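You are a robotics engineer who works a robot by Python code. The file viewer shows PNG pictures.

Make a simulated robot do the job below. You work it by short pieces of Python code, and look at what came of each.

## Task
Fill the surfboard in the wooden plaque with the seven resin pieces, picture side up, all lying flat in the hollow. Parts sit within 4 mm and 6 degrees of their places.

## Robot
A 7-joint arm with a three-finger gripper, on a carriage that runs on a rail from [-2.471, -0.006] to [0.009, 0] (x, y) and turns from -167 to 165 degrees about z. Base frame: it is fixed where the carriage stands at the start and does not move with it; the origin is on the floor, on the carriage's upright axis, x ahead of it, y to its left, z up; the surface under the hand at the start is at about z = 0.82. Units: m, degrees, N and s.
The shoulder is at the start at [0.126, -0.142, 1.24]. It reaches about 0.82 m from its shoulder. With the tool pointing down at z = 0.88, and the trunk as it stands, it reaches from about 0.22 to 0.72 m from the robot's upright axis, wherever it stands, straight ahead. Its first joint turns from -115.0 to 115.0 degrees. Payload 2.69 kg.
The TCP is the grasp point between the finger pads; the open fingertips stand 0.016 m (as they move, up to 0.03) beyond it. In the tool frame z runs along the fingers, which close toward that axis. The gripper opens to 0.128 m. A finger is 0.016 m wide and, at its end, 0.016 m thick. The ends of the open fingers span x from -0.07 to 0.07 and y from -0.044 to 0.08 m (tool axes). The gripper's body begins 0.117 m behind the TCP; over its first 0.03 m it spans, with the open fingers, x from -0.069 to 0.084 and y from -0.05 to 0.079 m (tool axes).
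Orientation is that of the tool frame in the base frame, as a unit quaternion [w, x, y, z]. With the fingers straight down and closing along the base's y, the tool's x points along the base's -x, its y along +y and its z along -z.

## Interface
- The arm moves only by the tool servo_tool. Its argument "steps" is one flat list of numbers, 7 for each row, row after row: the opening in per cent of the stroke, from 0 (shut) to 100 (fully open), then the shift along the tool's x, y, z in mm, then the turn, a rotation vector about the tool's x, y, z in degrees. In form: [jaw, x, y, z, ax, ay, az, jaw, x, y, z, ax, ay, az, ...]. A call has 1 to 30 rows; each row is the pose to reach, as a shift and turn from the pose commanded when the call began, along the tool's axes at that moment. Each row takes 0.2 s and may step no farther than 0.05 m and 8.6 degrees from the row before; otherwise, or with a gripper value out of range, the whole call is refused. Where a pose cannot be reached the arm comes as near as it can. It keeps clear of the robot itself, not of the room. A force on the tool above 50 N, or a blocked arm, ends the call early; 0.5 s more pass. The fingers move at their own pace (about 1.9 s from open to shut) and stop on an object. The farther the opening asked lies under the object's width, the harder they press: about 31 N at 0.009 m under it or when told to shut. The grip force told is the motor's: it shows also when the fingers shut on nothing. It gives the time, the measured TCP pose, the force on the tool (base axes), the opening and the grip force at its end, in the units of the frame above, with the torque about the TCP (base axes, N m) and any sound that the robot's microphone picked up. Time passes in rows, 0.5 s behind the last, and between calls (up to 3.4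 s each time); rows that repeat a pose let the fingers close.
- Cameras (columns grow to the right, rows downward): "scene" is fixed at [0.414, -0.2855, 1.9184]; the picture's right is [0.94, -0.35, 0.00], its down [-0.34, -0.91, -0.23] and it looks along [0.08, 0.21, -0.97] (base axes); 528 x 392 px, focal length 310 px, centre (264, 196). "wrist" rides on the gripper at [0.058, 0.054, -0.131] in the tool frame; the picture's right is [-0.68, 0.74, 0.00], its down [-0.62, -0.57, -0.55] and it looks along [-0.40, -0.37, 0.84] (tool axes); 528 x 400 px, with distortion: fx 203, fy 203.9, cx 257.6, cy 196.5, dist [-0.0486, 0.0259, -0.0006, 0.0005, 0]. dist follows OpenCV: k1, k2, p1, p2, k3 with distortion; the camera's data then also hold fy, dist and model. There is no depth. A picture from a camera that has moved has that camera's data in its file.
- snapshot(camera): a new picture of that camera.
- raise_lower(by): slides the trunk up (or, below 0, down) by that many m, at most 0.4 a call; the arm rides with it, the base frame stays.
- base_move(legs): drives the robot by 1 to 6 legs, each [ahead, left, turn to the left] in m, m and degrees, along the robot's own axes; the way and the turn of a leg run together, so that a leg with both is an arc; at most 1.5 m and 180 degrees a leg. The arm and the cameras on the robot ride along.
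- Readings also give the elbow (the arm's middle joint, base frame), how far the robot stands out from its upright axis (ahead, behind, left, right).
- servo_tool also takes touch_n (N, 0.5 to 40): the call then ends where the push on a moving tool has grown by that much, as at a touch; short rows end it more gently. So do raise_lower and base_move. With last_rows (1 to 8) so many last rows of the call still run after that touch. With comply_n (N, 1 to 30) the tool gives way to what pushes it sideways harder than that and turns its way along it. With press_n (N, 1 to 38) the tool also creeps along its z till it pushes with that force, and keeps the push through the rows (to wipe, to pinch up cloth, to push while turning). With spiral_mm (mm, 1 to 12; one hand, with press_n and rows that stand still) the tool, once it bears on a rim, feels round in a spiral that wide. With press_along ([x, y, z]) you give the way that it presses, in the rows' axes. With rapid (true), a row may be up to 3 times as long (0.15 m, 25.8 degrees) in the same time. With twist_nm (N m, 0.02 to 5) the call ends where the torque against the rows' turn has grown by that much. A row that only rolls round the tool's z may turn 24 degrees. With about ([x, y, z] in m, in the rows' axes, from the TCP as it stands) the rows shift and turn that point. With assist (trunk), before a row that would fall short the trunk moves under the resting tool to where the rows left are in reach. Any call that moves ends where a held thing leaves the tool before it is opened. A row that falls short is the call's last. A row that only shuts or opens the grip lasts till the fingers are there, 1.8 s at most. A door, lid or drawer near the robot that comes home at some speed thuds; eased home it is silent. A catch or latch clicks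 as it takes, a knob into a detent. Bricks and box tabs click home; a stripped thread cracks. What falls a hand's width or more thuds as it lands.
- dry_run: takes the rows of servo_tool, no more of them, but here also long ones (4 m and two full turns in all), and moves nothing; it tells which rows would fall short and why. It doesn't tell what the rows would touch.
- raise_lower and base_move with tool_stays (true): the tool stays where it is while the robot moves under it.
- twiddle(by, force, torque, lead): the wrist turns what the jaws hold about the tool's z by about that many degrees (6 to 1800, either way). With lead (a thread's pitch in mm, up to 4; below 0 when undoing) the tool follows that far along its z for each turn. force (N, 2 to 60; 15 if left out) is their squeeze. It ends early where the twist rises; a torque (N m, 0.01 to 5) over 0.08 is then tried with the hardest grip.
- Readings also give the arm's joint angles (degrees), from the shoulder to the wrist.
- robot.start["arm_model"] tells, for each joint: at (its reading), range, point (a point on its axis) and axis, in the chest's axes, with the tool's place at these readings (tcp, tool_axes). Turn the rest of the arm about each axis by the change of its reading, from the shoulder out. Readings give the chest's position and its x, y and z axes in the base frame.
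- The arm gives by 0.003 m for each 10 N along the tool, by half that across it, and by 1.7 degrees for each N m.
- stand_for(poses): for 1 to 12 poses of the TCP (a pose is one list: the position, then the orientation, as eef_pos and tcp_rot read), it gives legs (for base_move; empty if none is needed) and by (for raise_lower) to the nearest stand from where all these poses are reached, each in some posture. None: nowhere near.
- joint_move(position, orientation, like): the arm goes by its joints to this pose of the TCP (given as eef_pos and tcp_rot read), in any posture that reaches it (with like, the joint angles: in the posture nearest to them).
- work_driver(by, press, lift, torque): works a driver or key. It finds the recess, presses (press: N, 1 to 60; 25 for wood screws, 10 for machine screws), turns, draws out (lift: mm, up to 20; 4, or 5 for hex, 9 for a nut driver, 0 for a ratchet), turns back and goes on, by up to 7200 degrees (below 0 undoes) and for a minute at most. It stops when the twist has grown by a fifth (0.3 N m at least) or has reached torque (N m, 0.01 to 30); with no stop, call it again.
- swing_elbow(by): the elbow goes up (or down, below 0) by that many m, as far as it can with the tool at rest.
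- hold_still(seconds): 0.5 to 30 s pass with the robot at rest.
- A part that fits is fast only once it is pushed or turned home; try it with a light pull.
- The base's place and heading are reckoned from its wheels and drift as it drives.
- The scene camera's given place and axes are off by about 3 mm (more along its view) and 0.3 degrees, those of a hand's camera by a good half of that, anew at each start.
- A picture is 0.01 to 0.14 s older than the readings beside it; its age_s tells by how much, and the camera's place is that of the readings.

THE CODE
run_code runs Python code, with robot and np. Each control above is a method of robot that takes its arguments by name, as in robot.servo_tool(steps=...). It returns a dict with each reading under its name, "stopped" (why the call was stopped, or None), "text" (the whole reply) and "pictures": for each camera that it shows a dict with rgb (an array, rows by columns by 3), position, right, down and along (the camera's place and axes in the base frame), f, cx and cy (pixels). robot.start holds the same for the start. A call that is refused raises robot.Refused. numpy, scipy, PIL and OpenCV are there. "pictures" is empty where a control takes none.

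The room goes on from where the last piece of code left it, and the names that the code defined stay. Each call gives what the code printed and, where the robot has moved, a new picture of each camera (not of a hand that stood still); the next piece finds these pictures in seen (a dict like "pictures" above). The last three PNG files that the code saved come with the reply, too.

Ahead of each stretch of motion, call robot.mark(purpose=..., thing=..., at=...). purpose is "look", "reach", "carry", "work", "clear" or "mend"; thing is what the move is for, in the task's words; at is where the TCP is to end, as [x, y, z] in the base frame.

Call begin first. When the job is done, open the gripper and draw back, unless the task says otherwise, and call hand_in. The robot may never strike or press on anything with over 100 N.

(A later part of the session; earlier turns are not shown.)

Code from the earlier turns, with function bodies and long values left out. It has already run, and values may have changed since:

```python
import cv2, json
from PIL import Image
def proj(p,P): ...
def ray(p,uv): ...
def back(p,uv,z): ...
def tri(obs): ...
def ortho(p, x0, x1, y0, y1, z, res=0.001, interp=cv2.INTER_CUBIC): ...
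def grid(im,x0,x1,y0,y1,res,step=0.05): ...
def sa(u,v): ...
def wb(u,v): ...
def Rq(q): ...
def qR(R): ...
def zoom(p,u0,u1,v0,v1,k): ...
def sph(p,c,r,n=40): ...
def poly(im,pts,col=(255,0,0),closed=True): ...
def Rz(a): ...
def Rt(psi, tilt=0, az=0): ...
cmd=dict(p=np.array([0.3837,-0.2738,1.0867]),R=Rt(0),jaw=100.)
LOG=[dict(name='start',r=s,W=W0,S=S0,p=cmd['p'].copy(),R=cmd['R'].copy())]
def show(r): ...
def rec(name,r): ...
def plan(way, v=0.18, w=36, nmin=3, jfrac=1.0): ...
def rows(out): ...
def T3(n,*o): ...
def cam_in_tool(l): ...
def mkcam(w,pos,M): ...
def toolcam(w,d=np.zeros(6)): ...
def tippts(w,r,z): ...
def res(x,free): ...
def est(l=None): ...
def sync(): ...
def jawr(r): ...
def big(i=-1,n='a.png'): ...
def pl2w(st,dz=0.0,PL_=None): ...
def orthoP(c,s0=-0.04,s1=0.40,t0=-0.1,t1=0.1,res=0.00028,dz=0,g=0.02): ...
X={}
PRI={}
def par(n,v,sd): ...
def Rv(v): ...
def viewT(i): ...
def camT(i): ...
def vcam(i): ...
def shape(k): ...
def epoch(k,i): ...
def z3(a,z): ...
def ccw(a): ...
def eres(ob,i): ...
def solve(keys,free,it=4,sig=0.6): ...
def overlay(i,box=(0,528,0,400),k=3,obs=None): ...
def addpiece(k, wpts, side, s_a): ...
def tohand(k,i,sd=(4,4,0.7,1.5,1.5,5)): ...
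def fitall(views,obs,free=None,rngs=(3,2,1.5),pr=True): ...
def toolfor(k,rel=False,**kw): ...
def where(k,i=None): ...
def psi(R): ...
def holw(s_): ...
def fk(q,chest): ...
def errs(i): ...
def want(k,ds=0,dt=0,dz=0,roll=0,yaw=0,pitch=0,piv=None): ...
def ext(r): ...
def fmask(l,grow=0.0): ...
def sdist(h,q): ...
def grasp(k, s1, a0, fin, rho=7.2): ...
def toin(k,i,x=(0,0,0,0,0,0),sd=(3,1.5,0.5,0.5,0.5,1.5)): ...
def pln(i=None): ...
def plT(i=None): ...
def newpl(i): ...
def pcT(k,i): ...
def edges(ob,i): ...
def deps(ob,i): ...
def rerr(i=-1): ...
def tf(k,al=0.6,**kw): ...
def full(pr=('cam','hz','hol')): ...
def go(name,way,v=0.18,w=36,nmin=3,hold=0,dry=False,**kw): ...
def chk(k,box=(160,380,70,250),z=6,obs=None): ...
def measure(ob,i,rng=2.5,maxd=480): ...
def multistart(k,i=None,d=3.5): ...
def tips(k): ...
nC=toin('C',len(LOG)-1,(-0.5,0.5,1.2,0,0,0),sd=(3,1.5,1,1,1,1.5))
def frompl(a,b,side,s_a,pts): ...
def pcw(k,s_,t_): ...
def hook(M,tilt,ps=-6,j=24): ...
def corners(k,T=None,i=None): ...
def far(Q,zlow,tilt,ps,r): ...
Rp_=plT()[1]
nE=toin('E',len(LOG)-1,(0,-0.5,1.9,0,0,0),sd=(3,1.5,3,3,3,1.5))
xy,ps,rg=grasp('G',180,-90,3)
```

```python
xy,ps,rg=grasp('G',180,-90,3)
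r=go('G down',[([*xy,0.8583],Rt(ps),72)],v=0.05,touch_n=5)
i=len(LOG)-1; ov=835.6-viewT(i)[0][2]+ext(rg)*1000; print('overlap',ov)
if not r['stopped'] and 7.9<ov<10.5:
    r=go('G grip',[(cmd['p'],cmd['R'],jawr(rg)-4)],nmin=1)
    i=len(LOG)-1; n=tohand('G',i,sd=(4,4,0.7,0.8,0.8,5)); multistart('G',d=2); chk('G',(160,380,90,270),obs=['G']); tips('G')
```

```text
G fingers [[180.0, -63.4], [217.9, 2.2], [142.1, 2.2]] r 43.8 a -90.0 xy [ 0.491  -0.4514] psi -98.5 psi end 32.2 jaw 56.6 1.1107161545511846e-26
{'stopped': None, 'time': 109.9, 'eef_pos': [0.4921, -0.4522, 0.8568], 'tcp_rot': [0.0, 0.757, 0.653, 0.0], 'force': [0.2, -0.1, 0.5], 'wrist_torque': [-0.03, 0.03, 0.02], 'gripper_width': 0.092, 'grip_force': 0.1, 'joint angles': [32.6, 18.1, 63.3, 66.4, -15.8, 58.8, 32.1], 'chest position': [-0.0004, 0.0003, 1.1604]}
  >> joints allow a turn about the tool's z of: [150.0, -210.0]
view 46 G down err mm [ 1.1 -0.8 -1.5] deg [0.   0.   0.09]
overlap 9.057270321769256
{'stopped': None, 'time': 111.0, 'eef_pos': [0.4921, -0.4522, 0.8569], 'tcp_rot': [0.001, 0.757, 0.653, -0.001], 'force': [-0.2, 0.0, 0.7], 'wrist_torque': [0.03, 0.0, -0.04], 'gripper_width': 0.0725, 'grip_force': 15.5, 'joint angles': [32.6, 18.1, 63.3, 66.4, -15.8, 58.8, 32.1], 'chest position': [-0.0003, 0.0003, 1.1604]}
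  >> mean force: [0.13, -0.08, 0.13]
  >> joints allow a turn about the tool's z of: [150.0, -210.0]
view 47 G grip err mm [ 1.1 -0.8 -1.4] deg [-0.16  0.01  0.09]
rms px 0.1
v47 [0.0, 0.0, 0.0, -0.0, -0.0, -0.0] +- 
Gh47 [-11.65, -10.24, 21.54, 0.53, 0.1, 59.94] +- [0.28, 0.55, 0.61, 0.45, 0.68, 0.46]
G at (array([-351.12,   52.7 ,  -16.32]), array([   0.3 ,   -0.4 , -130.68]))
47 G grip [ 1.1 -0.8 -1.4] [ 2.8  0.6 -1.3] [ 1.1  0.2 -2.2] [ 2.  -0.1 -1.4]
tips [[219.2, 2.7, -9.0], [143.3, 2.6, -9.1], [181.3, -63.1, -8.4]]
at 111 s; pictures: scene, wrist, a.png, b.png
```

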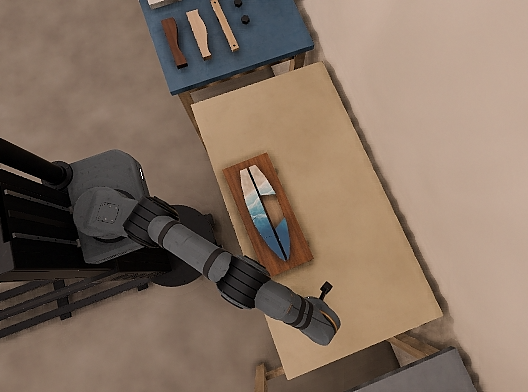

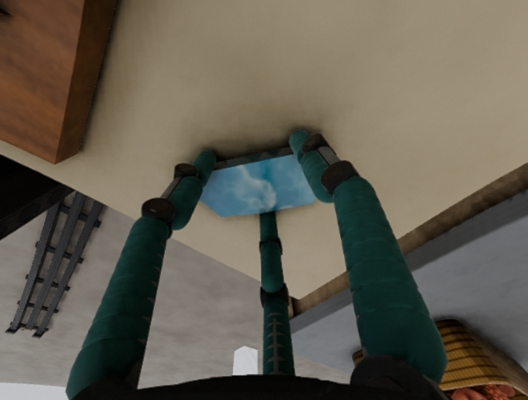

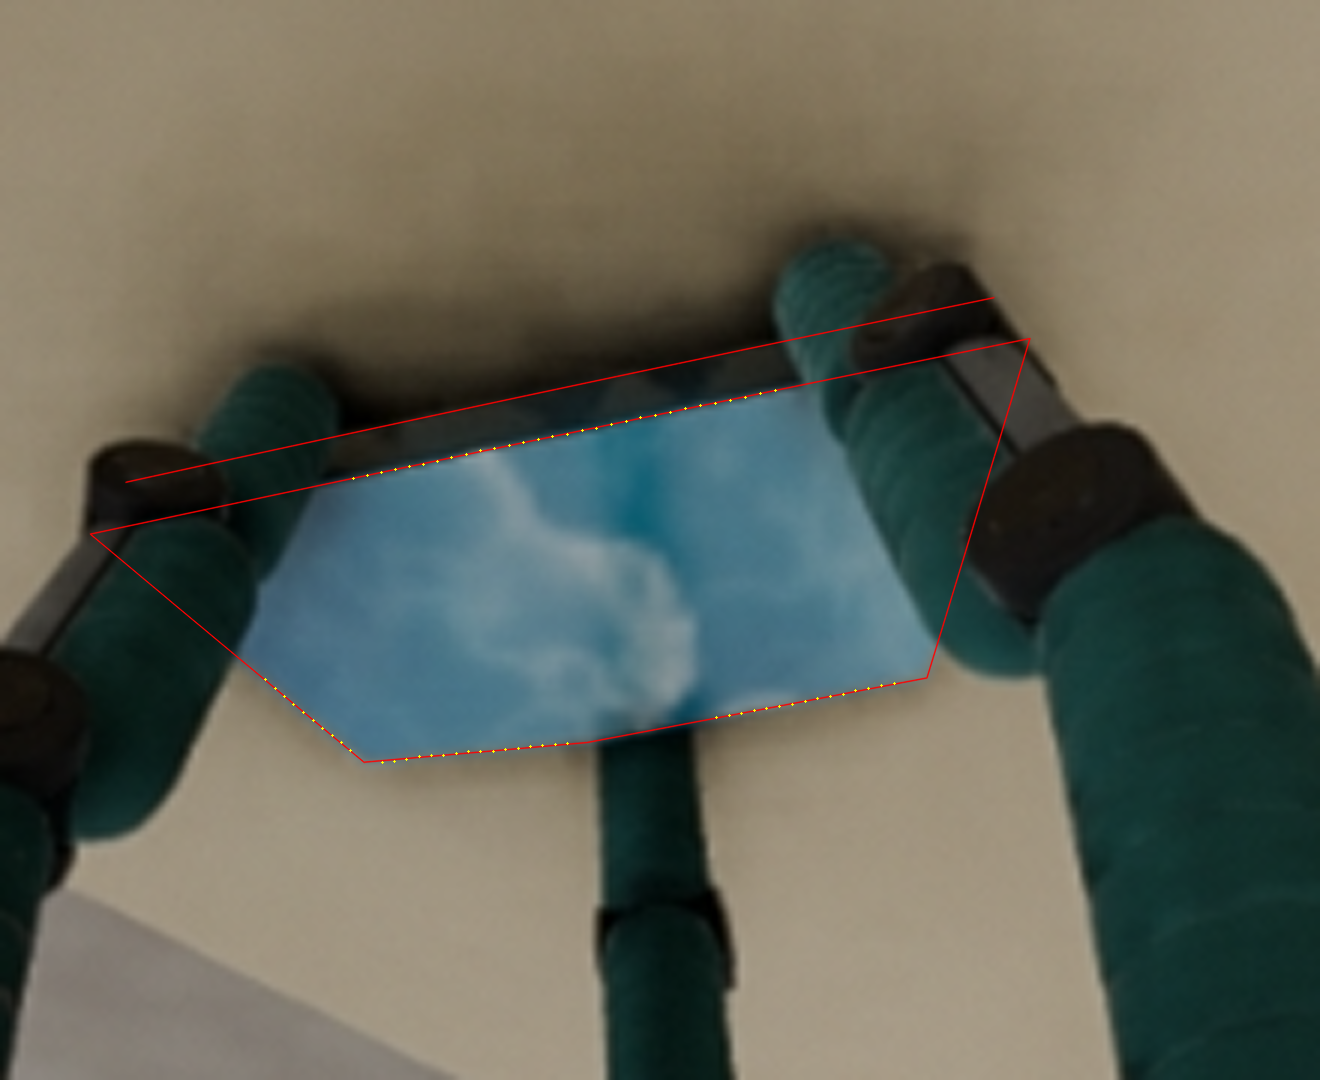

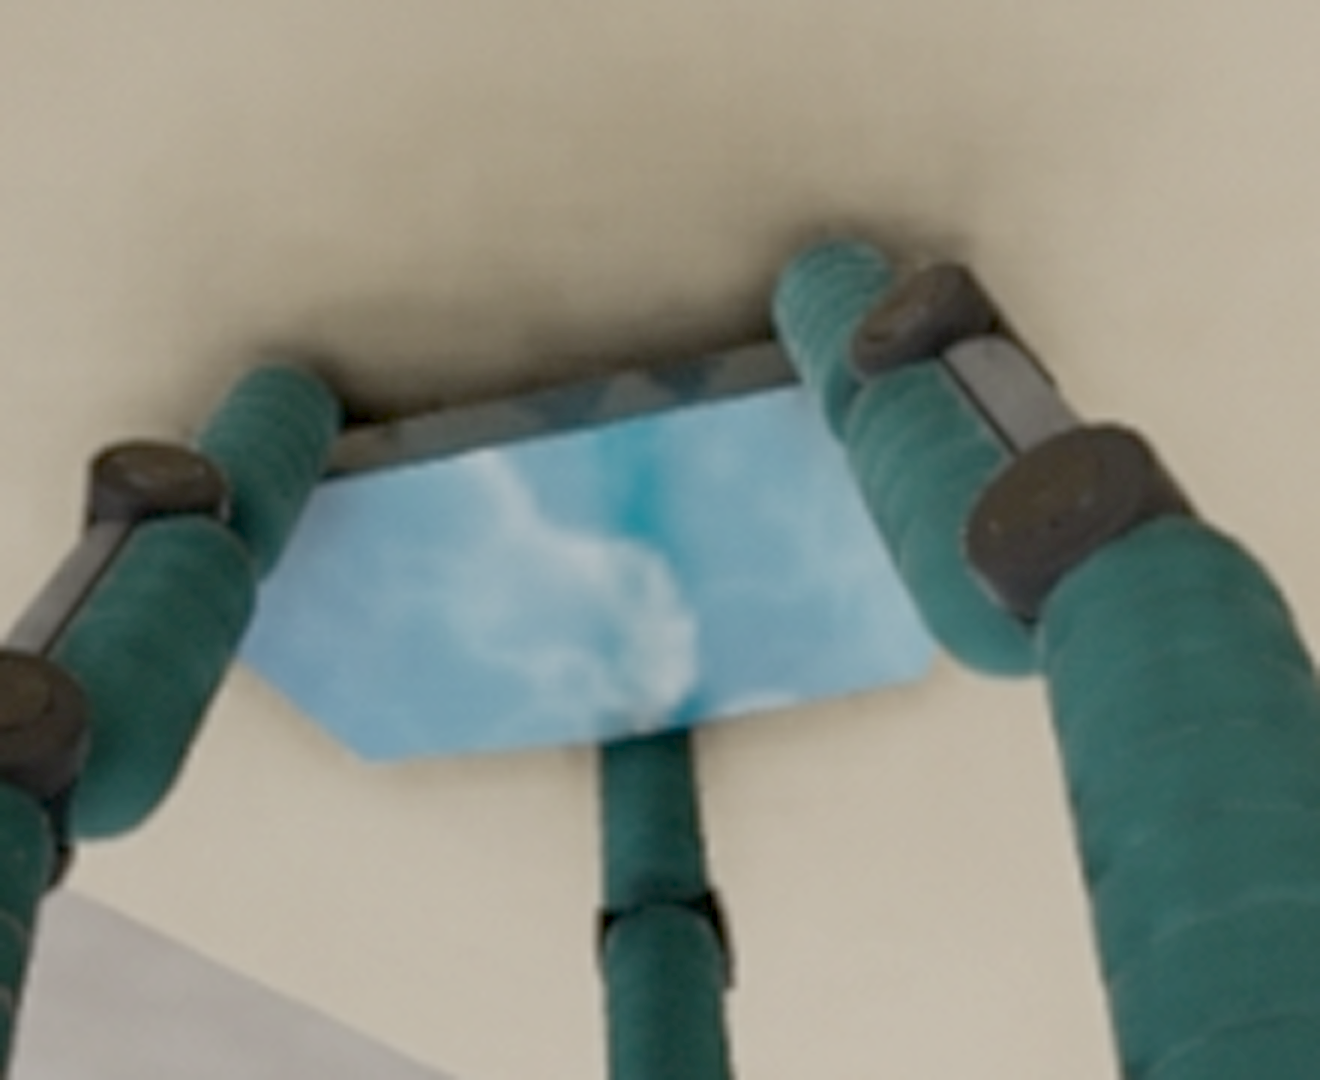

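```python
p,R=toolfor('G',ds=0,dt=4,dz=29.5,roll=4.5,piv=-5); print(p,psi(R)); j=cmd['jaw']
robot.mark(purpose='carry',thing='large wave resin piece',at=[float(v) for v in toolfor('G',dz=11,roll=4.5,piv=-5)[0]])
c0=cmd['p']
r=go('G carry',[(c0+[0,0.004,0.035],Rt(-93),j),(c0+[0.003,0.045,0.064],Rt(-70),j),(p+[0.001,-0.015,0.015],R,j),(p+[0,0,0.003],R,j),(p,R,j)],v=0.17,w=39,hold=1)
full(('cam','hz','shG')); 
for k in 'GCD': corners(k)
errs(len(LOG)-1)
Image.fromarray(overlay(len(LOG)-1)).save('a.png'); big(-1,'b.png')
```

```text
[ 0.50370637 -0.10633486  0.90144865] 32.305746867832134
{'stopped': None, 'time': 115.9, 'eef_pos': [0.5038, -0.1065, 0.8994], 'tcp_rot': [-0.033, -0.278, 0.96, 0.009], 'force': [-0.6, 0.2, -1.3], 'wrist_torque': [-0.01, 0.05, 0.0], 'gripper_width': 0.072, 'grip_force': 15.1, 'joint angles': [16.1, -4.6, 34.8, 121.3, -9.8, 32.1, -50.4], 'chest position': [-0.0002, 0.0003, 1.1604]}
  >> joints allow a turn about the tool's z of: [240.0, -130.0]
view 48 G carry err mm [ 0.1 -0.2 -2. ] deg [-0.   -0.05  0.06]
cam [1.14, 0.5, 2.38, 0.1, -0.27, -0.08]
hz [819.66, 16.01, 7.66]
shG [113.5, -5.0, 242.45, -5.0, 226.11, -55.48, 173.82, -56.27, 138.21, -52.28]
pl [492.98, -287.96, 843.46, 92.21]
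pl8 [492.84, -288.05, 844.26, 92.2]
v48 [0.73, -0.88, 0.28, -0.02, 0.03, -0.09]
Di9 [0.16, 1.01, 1.94, -0.31, -0.02, 0.03]
Bi15 [-0.55, -0.07, 1.76, 0.31, 0.19, 0.36]
Ci21 [-1.26, 0.64, 1.92, -0.27, 0.08, -0.04]
Fi33 [-1.14, -0.87, 1.95, -0.18, 0.19, 0.39]
Ei44 [-0.01, -0.11, 2.2, -0.08, -0.92, -0.02]
Gh47 [-11.66, -10.43, 21.43, 0.36, -0.09, 60.01]
Ai40 [-0.03, -0.76, 1.88, -0.76, 0.55, 0.24]
 bottom corners (s,t,z over rim,gap): [(112.2, -2.2, 18.9, -1.93), (241.1, -2.2, 19.4, -1.91), (224.8, -52.6, 15.5, 2.47), (172.5, -53.4, 15.3, 2.28), (136.9, -49.4, 15.5, 2.69)]
 tips [[217.7, 4.3, 27.2], [142.3, 4.3, 27.0], [180.0, -60.9, 22.6]]
 bottom corners (s,t,z over rim,gap): [(-1.3, -4.4, -6.2, 0.25), (112.6, -4.5, -6.4, 0.32), (137.9, -52.1, -6.2, 0.09), (115.9, -49.7, -6.2, 0.22), (60.8, -36.7, -6.2, 0.33), (13.7, -15.5, -6.2, 0.26)]
 tips [[217.7, 4.3, 27.2], [142.3, 4.3, 27.0], [180.0, -60.9, 22.6]]
 bottom corners (s,t,z over rim,gap): [(243.2, -4.1, -6.4, -0.04), (354.9, -4.0, -6.3, -0.1), (354.9, -29.5, -6.2, 0.53), (300.1, -45.4, -6.1, 0.41), (236.1, -54.4, -6.1, 0.31), (226.8, -54.7, -6.1, 0.25)]
 tips [[217.7, 4.3, 27.2], [142.3, 4.3, 27.0], [180.0, -60.9, 22.6]]
48 G carry [ 0.1 -0.2 -2. ] [ 0.8 -0.3 -2.8] [ 0.9 -0.4 -3.5] [ 1.2 -1.1 -2.1]
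at 116 s; pictures: scene, wrist, a.png, b.png
```

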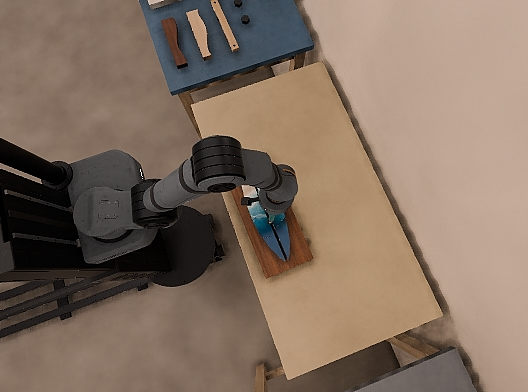

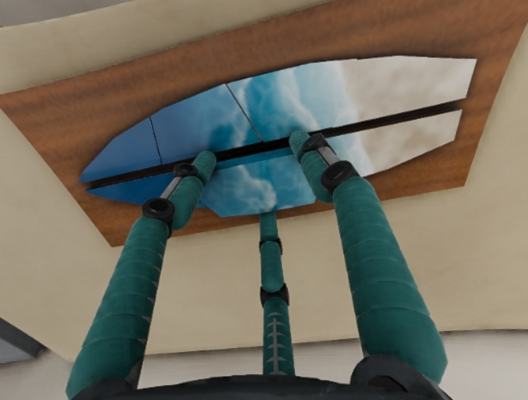

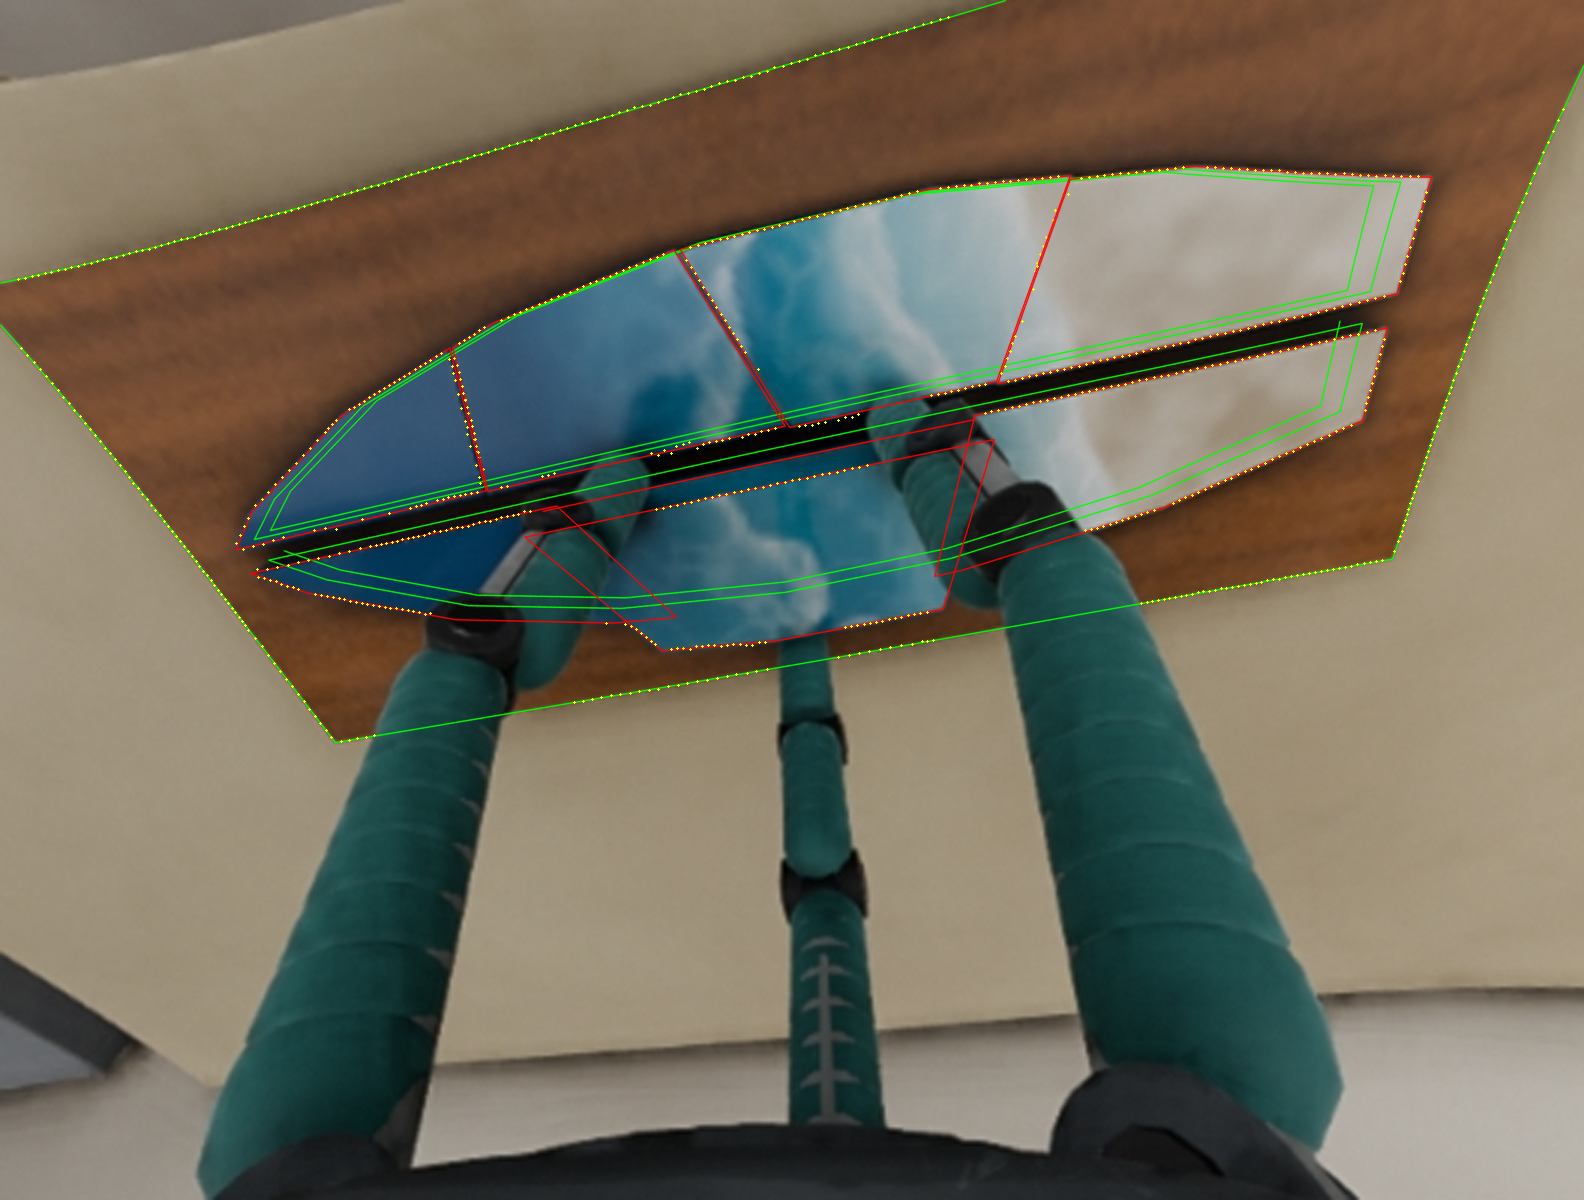

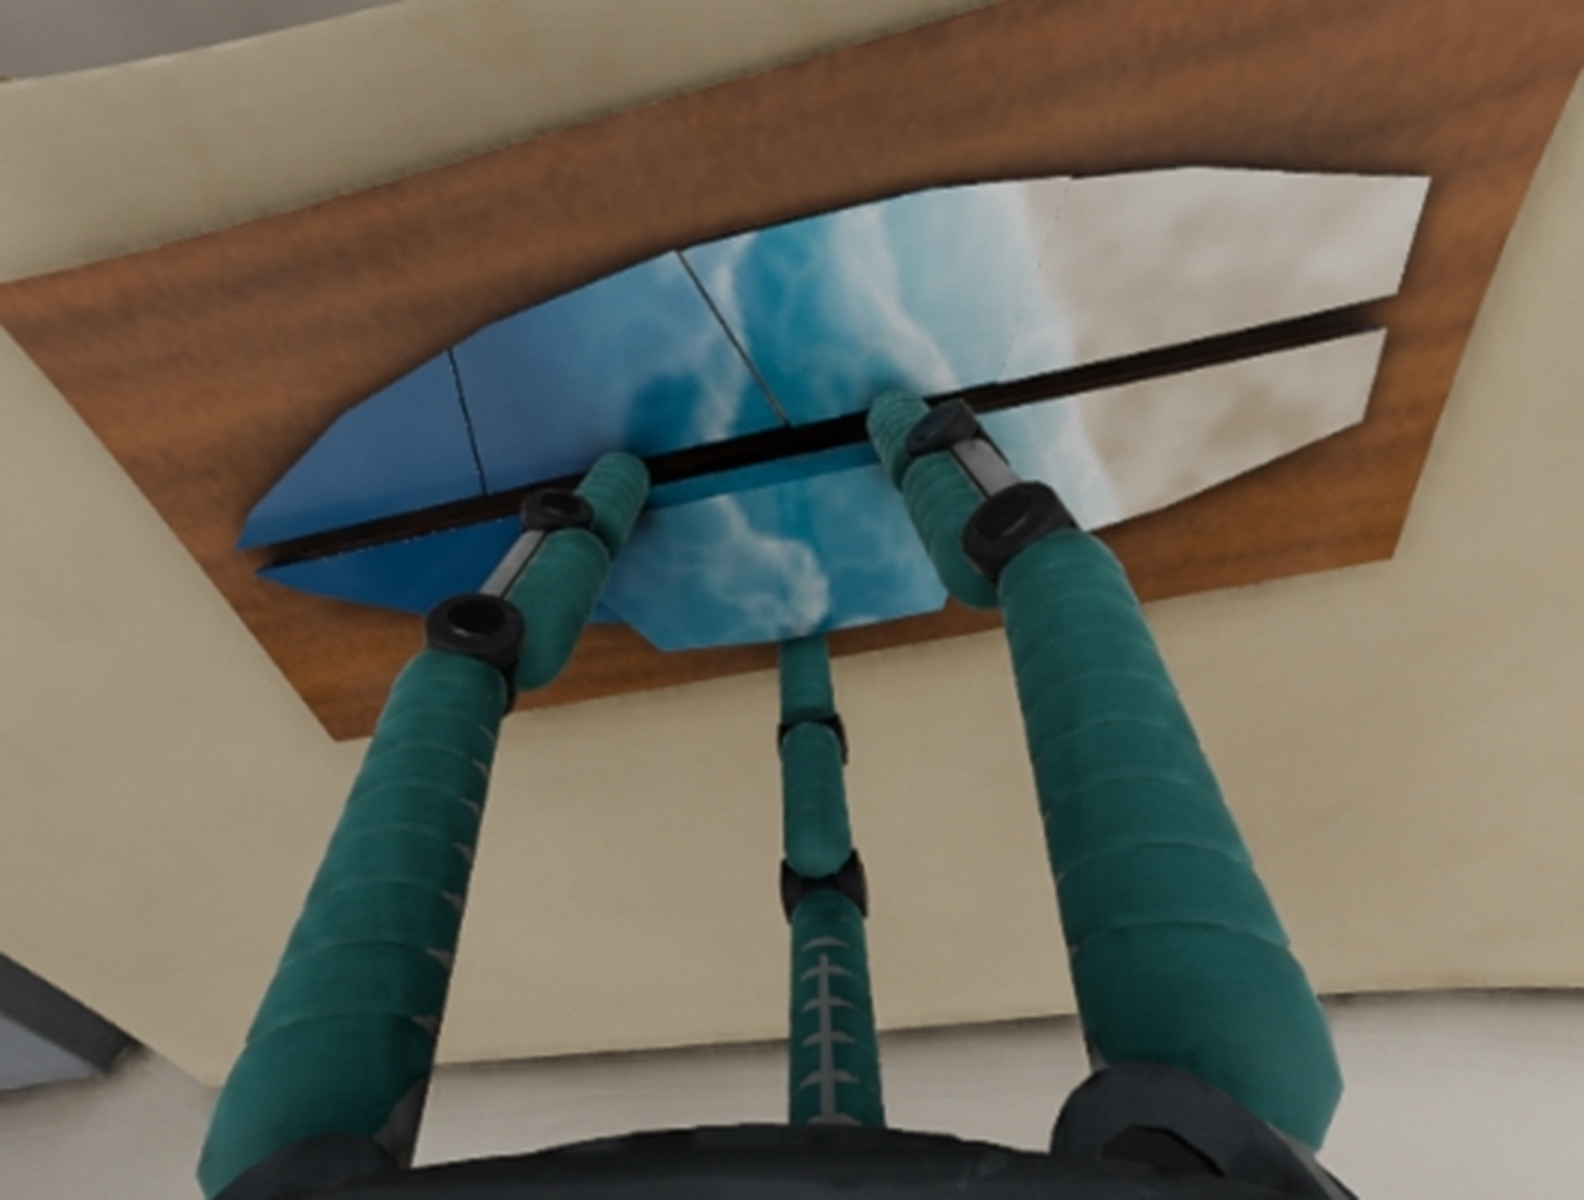

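```python
al=0.4; kw=dict(roll=4.2,piv=-5)
way=[tf('G',al,ds=-0.3,dt=3.6,dz=23,**kw),tf('G',al,ds=-0.3,dt=2.8,dz=13.6,**kw),tf('G',al,ds=0,dt=0.0,dz=12.8,**kw),tf('G',al,ds=0,dt=-0.4,dz=11.0,**kw)]
print([np.round((w_[0]-cmd['p'])*1e3,1) for w_ in way])
r=go('G in',way,v=0.008,w=8,touch_n=5); chk('G',(160,380,90,270),obs=['P','A','B','C','D','E','F','G']); corners('G')
```

```text
[array([-0.7,  1. , -5.4]), array([  0.1,   1. , -14.8]), array([  2.9,   1.4, -15.6]), array([  3.3,   1.5, -17.4])]
{'stopped': None, 'time': 118.9, 'eef_pos': [0.5062, -0.1051, 0.8843], 'tcp_rot': [-0.034, -0.277, 0.96, 0.009], 'force': [-2.6, -1.2, 2.3], 'wrist_torque': [-0.04, 0.02, -0.07], 'gripper_width': 0.072, 'grip_force': 14.8, 'joint angles': [15.7, -4.5, 37.9, 120.6, -9.4, 29.4, -49.0], 'chest position': [-0.0008, -0.0003, 1.1613]}
  >> joints allow a turn about the tool's z of: [240.0, -130.0]
view 49 G in err mm [-0.8 -0.2  0.3] deg [ 0.14  0.17 -0.04]
rms px 0.108
v49 [0.5, -0.71, -0.23, 0.03, -0.01, -0.06] +- 
Gh47 [-10.49, -12.34, 21.33, 0.12, -0.07, 59.92] +- [0.43, 0.75, 0.62, 0.48, 0.7, 0.46]
G at (array([-1.98, -0.96,  9.83]), array([ 4.08, -0.11, -0.21]))
49 G in [-0.8 -0.2  0.3] [0.8 0.1 0.1] [ 0.1 -0.7 -1.1] [ 0.5 -0.8 -0.1]
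 bottom corners (s,t,z over rim,gap): [(111.7, -4.6, 3.7, 0.47), (240.6, -5.1, 3.9, 0.95), (224.1, -55.4, 0.3, -0.34), (171.8, -56.0, 0.2, -0.42), (136.2, -51.9, 0.4, 0.12)]
 tips [[219.5, 1.6, 11.8], [144.0, 1.8, 11.7], [181.6, -63.5, 7.3]]
at 119 s; pictures: scene, wrist, a.png, b.png
```

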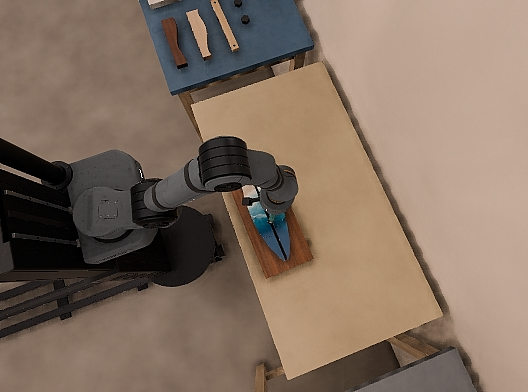

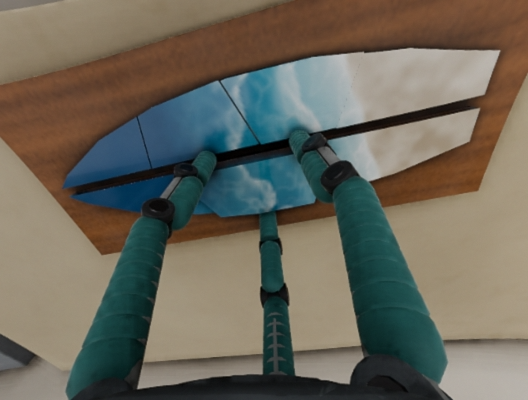

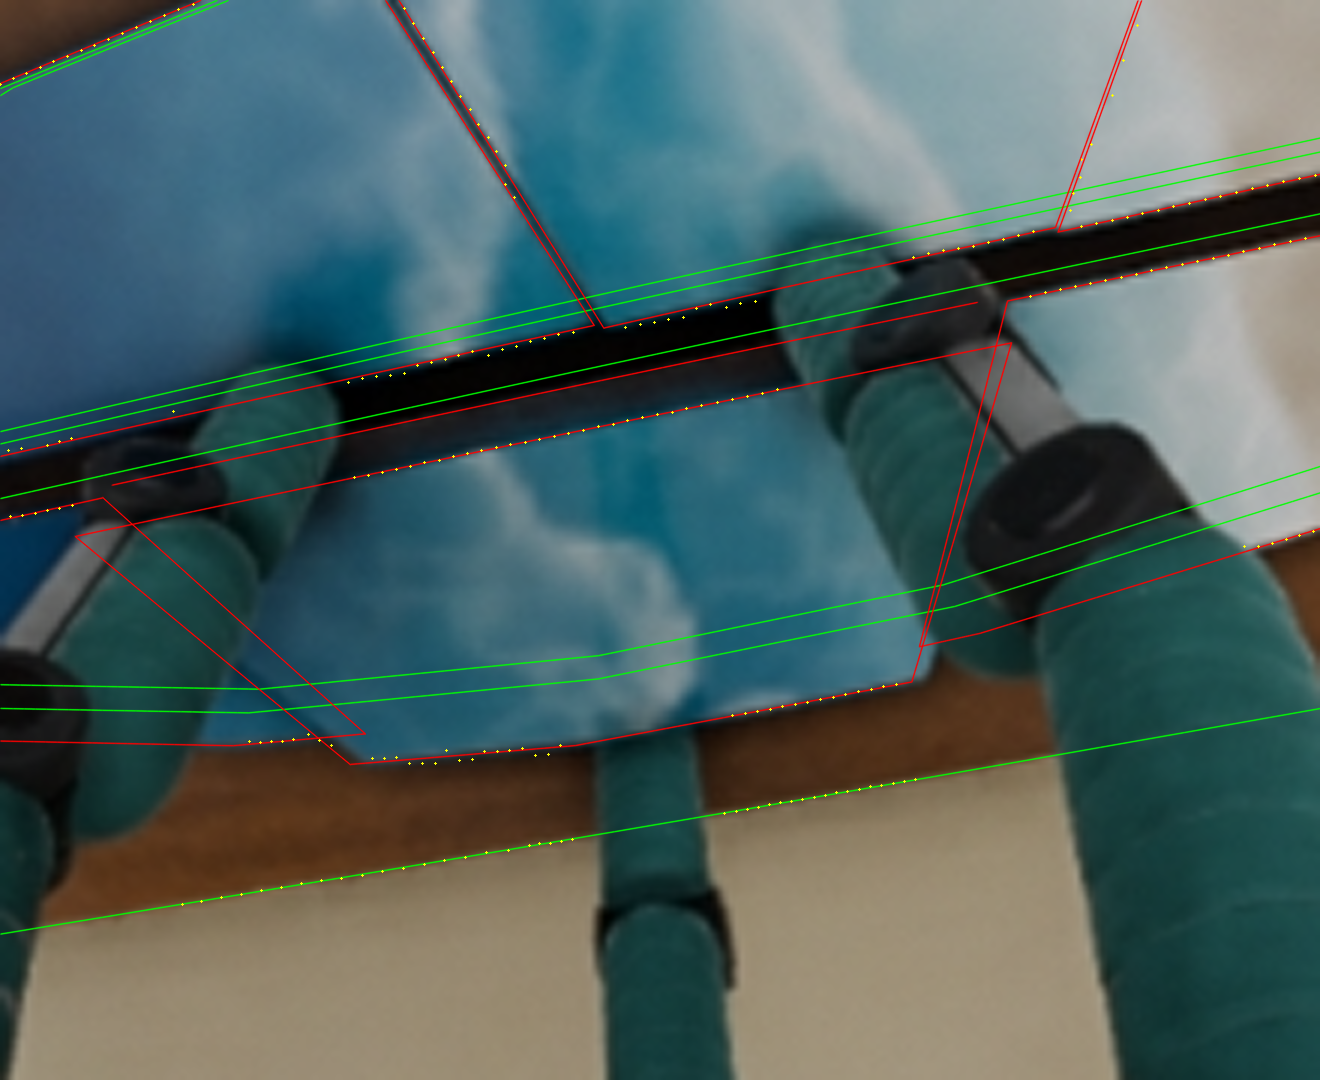

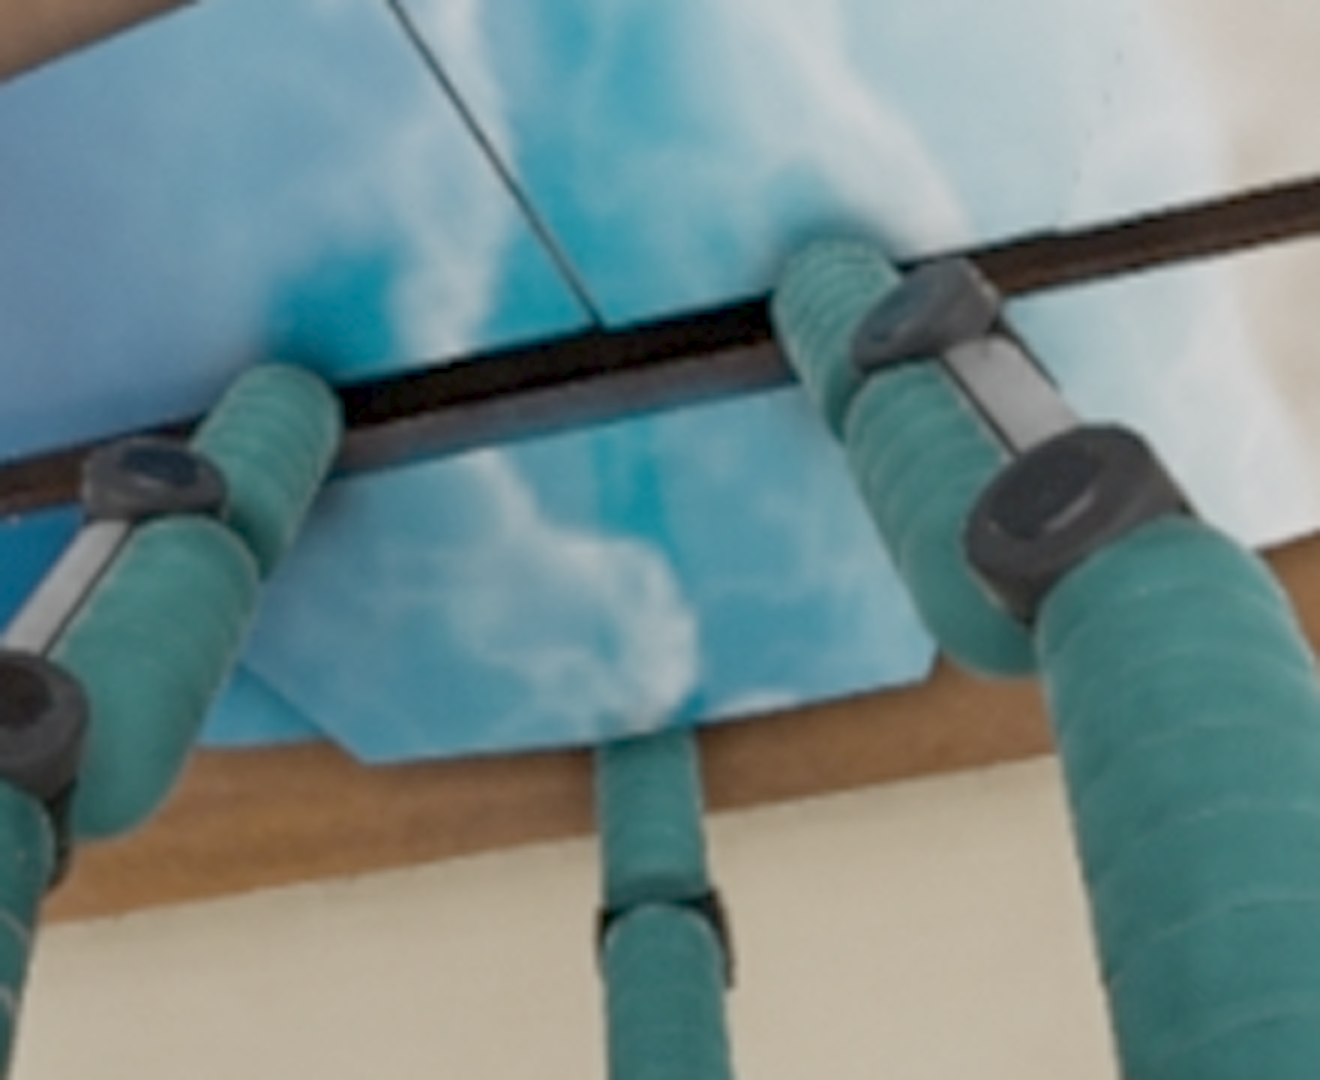

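```python
X[n][:]=[-11.66,-10.43,21.43,0.36,-0.09,60.01]
fitall([47,48,49],['G'],free=[n],rngs=(1,1)); corners('G')
a=LOG[48]['W']['rgb'].astype(np.float32)[165:205,225:290].mean(2);b=LOG[49]['W']['rgb'].astype(np.float32)[165:205,225:290].mean(2)
print(cv2.findTransformECC(a,b,np.eye(2,3,dtype=np.float32),cv2.MOTION_EUCLIDEAN))
for k,x0 in (('C',nC),('D','Di9')):
    nn=toin(k,49,X[x0],sd=(2,1,0.2,0.2,0.2,1)); fitall([49],[k],free=[nn],rngs=(1.5,1.5))
```

```text
rms px 0.105
Gh47 [-11.63, -10.43, 21.41, 0.33, -0.2, 60.03] +- [0.25, 0.5, 0.6, 0.41, 0.56, 0.35]
 bottom corners (s,t,z over rim,gap): [(113.9, -4.7, 3.6, 0.55), (242.8, -5.0, 4.1, 0.82), (226.4, -55.3, 0.3, -0.26), (174.1, -56.0, -0.0, -0.16), (138.5, -51.9, 0.1, 0.32)]
 tips [[219.5, 1.6, 11.8], [144.0, 1.8, 11.7], [181.6, -63.5, 7.3]]
(0.9958488037031574, array([[ 0.9999992 ,  0.00123145,  0.02354841],
       [-0.00123145,  0.9999992 ,  0.10865172]], dtype=float32))
rms px 0.108
Ci49 [-1.34, 0.68, 1.91, -0.25, 0.1, -0.08] +- [0.46, 0.1, 0.2, 0.19, 0.19, 0.14]
rms px 0.081
Di49 [0.2, 1.01, 1.94, -0.29, -0.02, 0.02] +- [0.31, 0.09, 0.19, 0.18, 0.19, 0.13]
at 119 s; pictures: none, as the robot has not moved
```

```python
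r=go('G in2',[(cmd['p']+Rp_@[-0.0002,0.0008,-0.0008],cmd['R'],cmd['jaw'])],v=0.004,touch_n=6,hold=2)
i=len(LOG)-1; fitall([i],['P','A','B','C','D','E','F'],free=['v%d'%i]); corners('G')
```

```text
{'stopped': None, 'time': 120.1, 'eef_pos': [0.5068, -0.1058, 0.8821], 'tcp_rot': [-0.033, -0.278, 0.96, 0.009], 'force': [-0.6, 0.4, 2.2], 'wrist_torque': [-0.04, 0.14, 0.0], 'gripper_width': 0.072, 'grip_force': 15.0, 'joint angles': [15.7, -4.5, 38.0, 120.7, -9.5, 29.3, -48.9], 'chest position': [-0.0003, -0.0001, 1.1613]}
  >> mean force: [-0.65, 0.13, 2.21]
  >> joints allow a turn about the tool's z of: [240.0, -130.0]
view 50 G in2 err mm [ 0.6 -0.7 -1.1] deg [0.18 0.06 0.07]
rms px 0.117
v50 [0.14, -0.21, 0.29, -0.05, 0.08, -0.12] +- 
 bottom corners (s,t,z over rim,gap): [(114.1, -4.7, 2.6, 0.58), (243.0, -4.8, 3.0, 0.63), (226.7, -55.1, -0.9, -0.1), (174.4, -55.9, -1.1, -0.05), (138.8, -51.9, -1.0, 0.37)]
 tips [[219.7, 1.7, 10.7], [144.2, 1.8, 10.7], [181.9, -63.4, 6.1]]
at 120 s; pictures: scene, wrist
```

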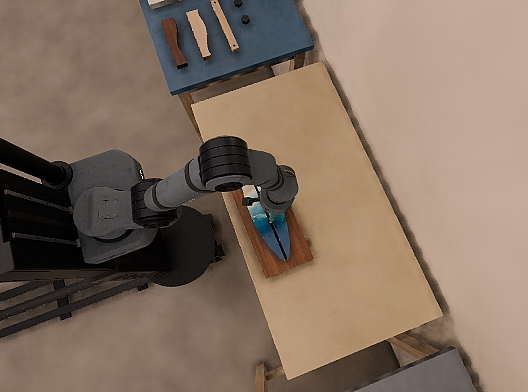

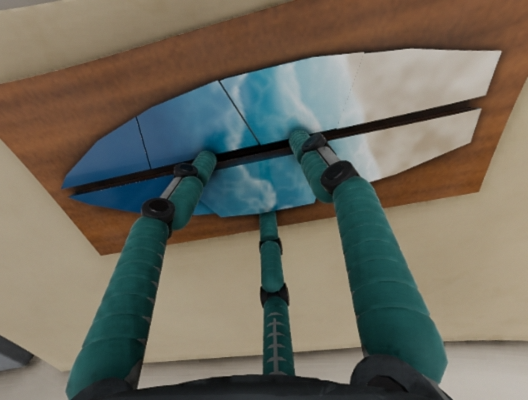

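```python
robot.mark(purpose='clear',thing='large wave resin piece',at=[0.52,-0.105,1.0])
r=go('G open',[(cmd['p'],cmd['R'],68)],nmin=1); nG=toin('G',len(LOG)-1,(0.3,0.5,1.9,0,0,0),sd=(2,1.5,3,3,3,1.5))
chk('G',(160,380,90,270),obs=['P','A','B','C','D','E','F','G']); corners('G')
```

```text
{'stopped': None, 'time': 121.3, 'eef_pos': [0.5077, -0.1055, 0.8817], 'tcp_rot': [-0.034, -0.277, 0.96, 0.009], 'force': [0.5, 0.7, 0.2], 'wrist_torque': [0.0, 0.0, -0.01], 'gripper_width': 0.0868, 'grip_force': 0.0, 'joint angles': [15.7, -4.5, 38.1, 120.8, -9.4, 29.0, -48.8], 'chest position': [0.0, 0.0001, 1.161]}
  >> mean force: [-0.29, 0.09, 1.04]
  >> joints allow a turn about the tool's z of: [240.0, -130.0]
view 51 G open err mm [ 1.5 -0.4 -1.5] deg [ 0.14  0.17 -0.04]
rms px 0.126
v51 [0.07, 0.34, -0.04, 0.02, 0.06, -0.01] +- 
Gi51 [-0.54, 0.5, 2.85, -0.02, 0.48, -0.19] +- [1.06, 0.83, 1.84, 1.49, 1.06, 0.48]
G at (array([-0.54,  0.5 ,  2.85]), array([-0.02,  0.48, -0.19]))
51 G open [ 1.5 -0.4 -1.5] [ 0.8 -1.  -1.1] [ 0.7 -0.1 -2.1] [ 1.3 -0.4 -1.3]
 bottom corners (s,t,z over rim,gap): [(112.9, -4.3, -4.8, 0.14), (241.9, -4.7, -5.9, 0.57), (225.4, -55.1, -5.7, -0.12), (173.1, -55.8, -5.3, -0.07), (137.5, -51.6, -5.0, 0.47)]
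 tips [[226.0, 5.3, 12.0], [137.8, 5.3, 12.0], [181.9, -71.0, 6.7]]
at 121 s; pictures: scene, wrist, a.png, b.png
```

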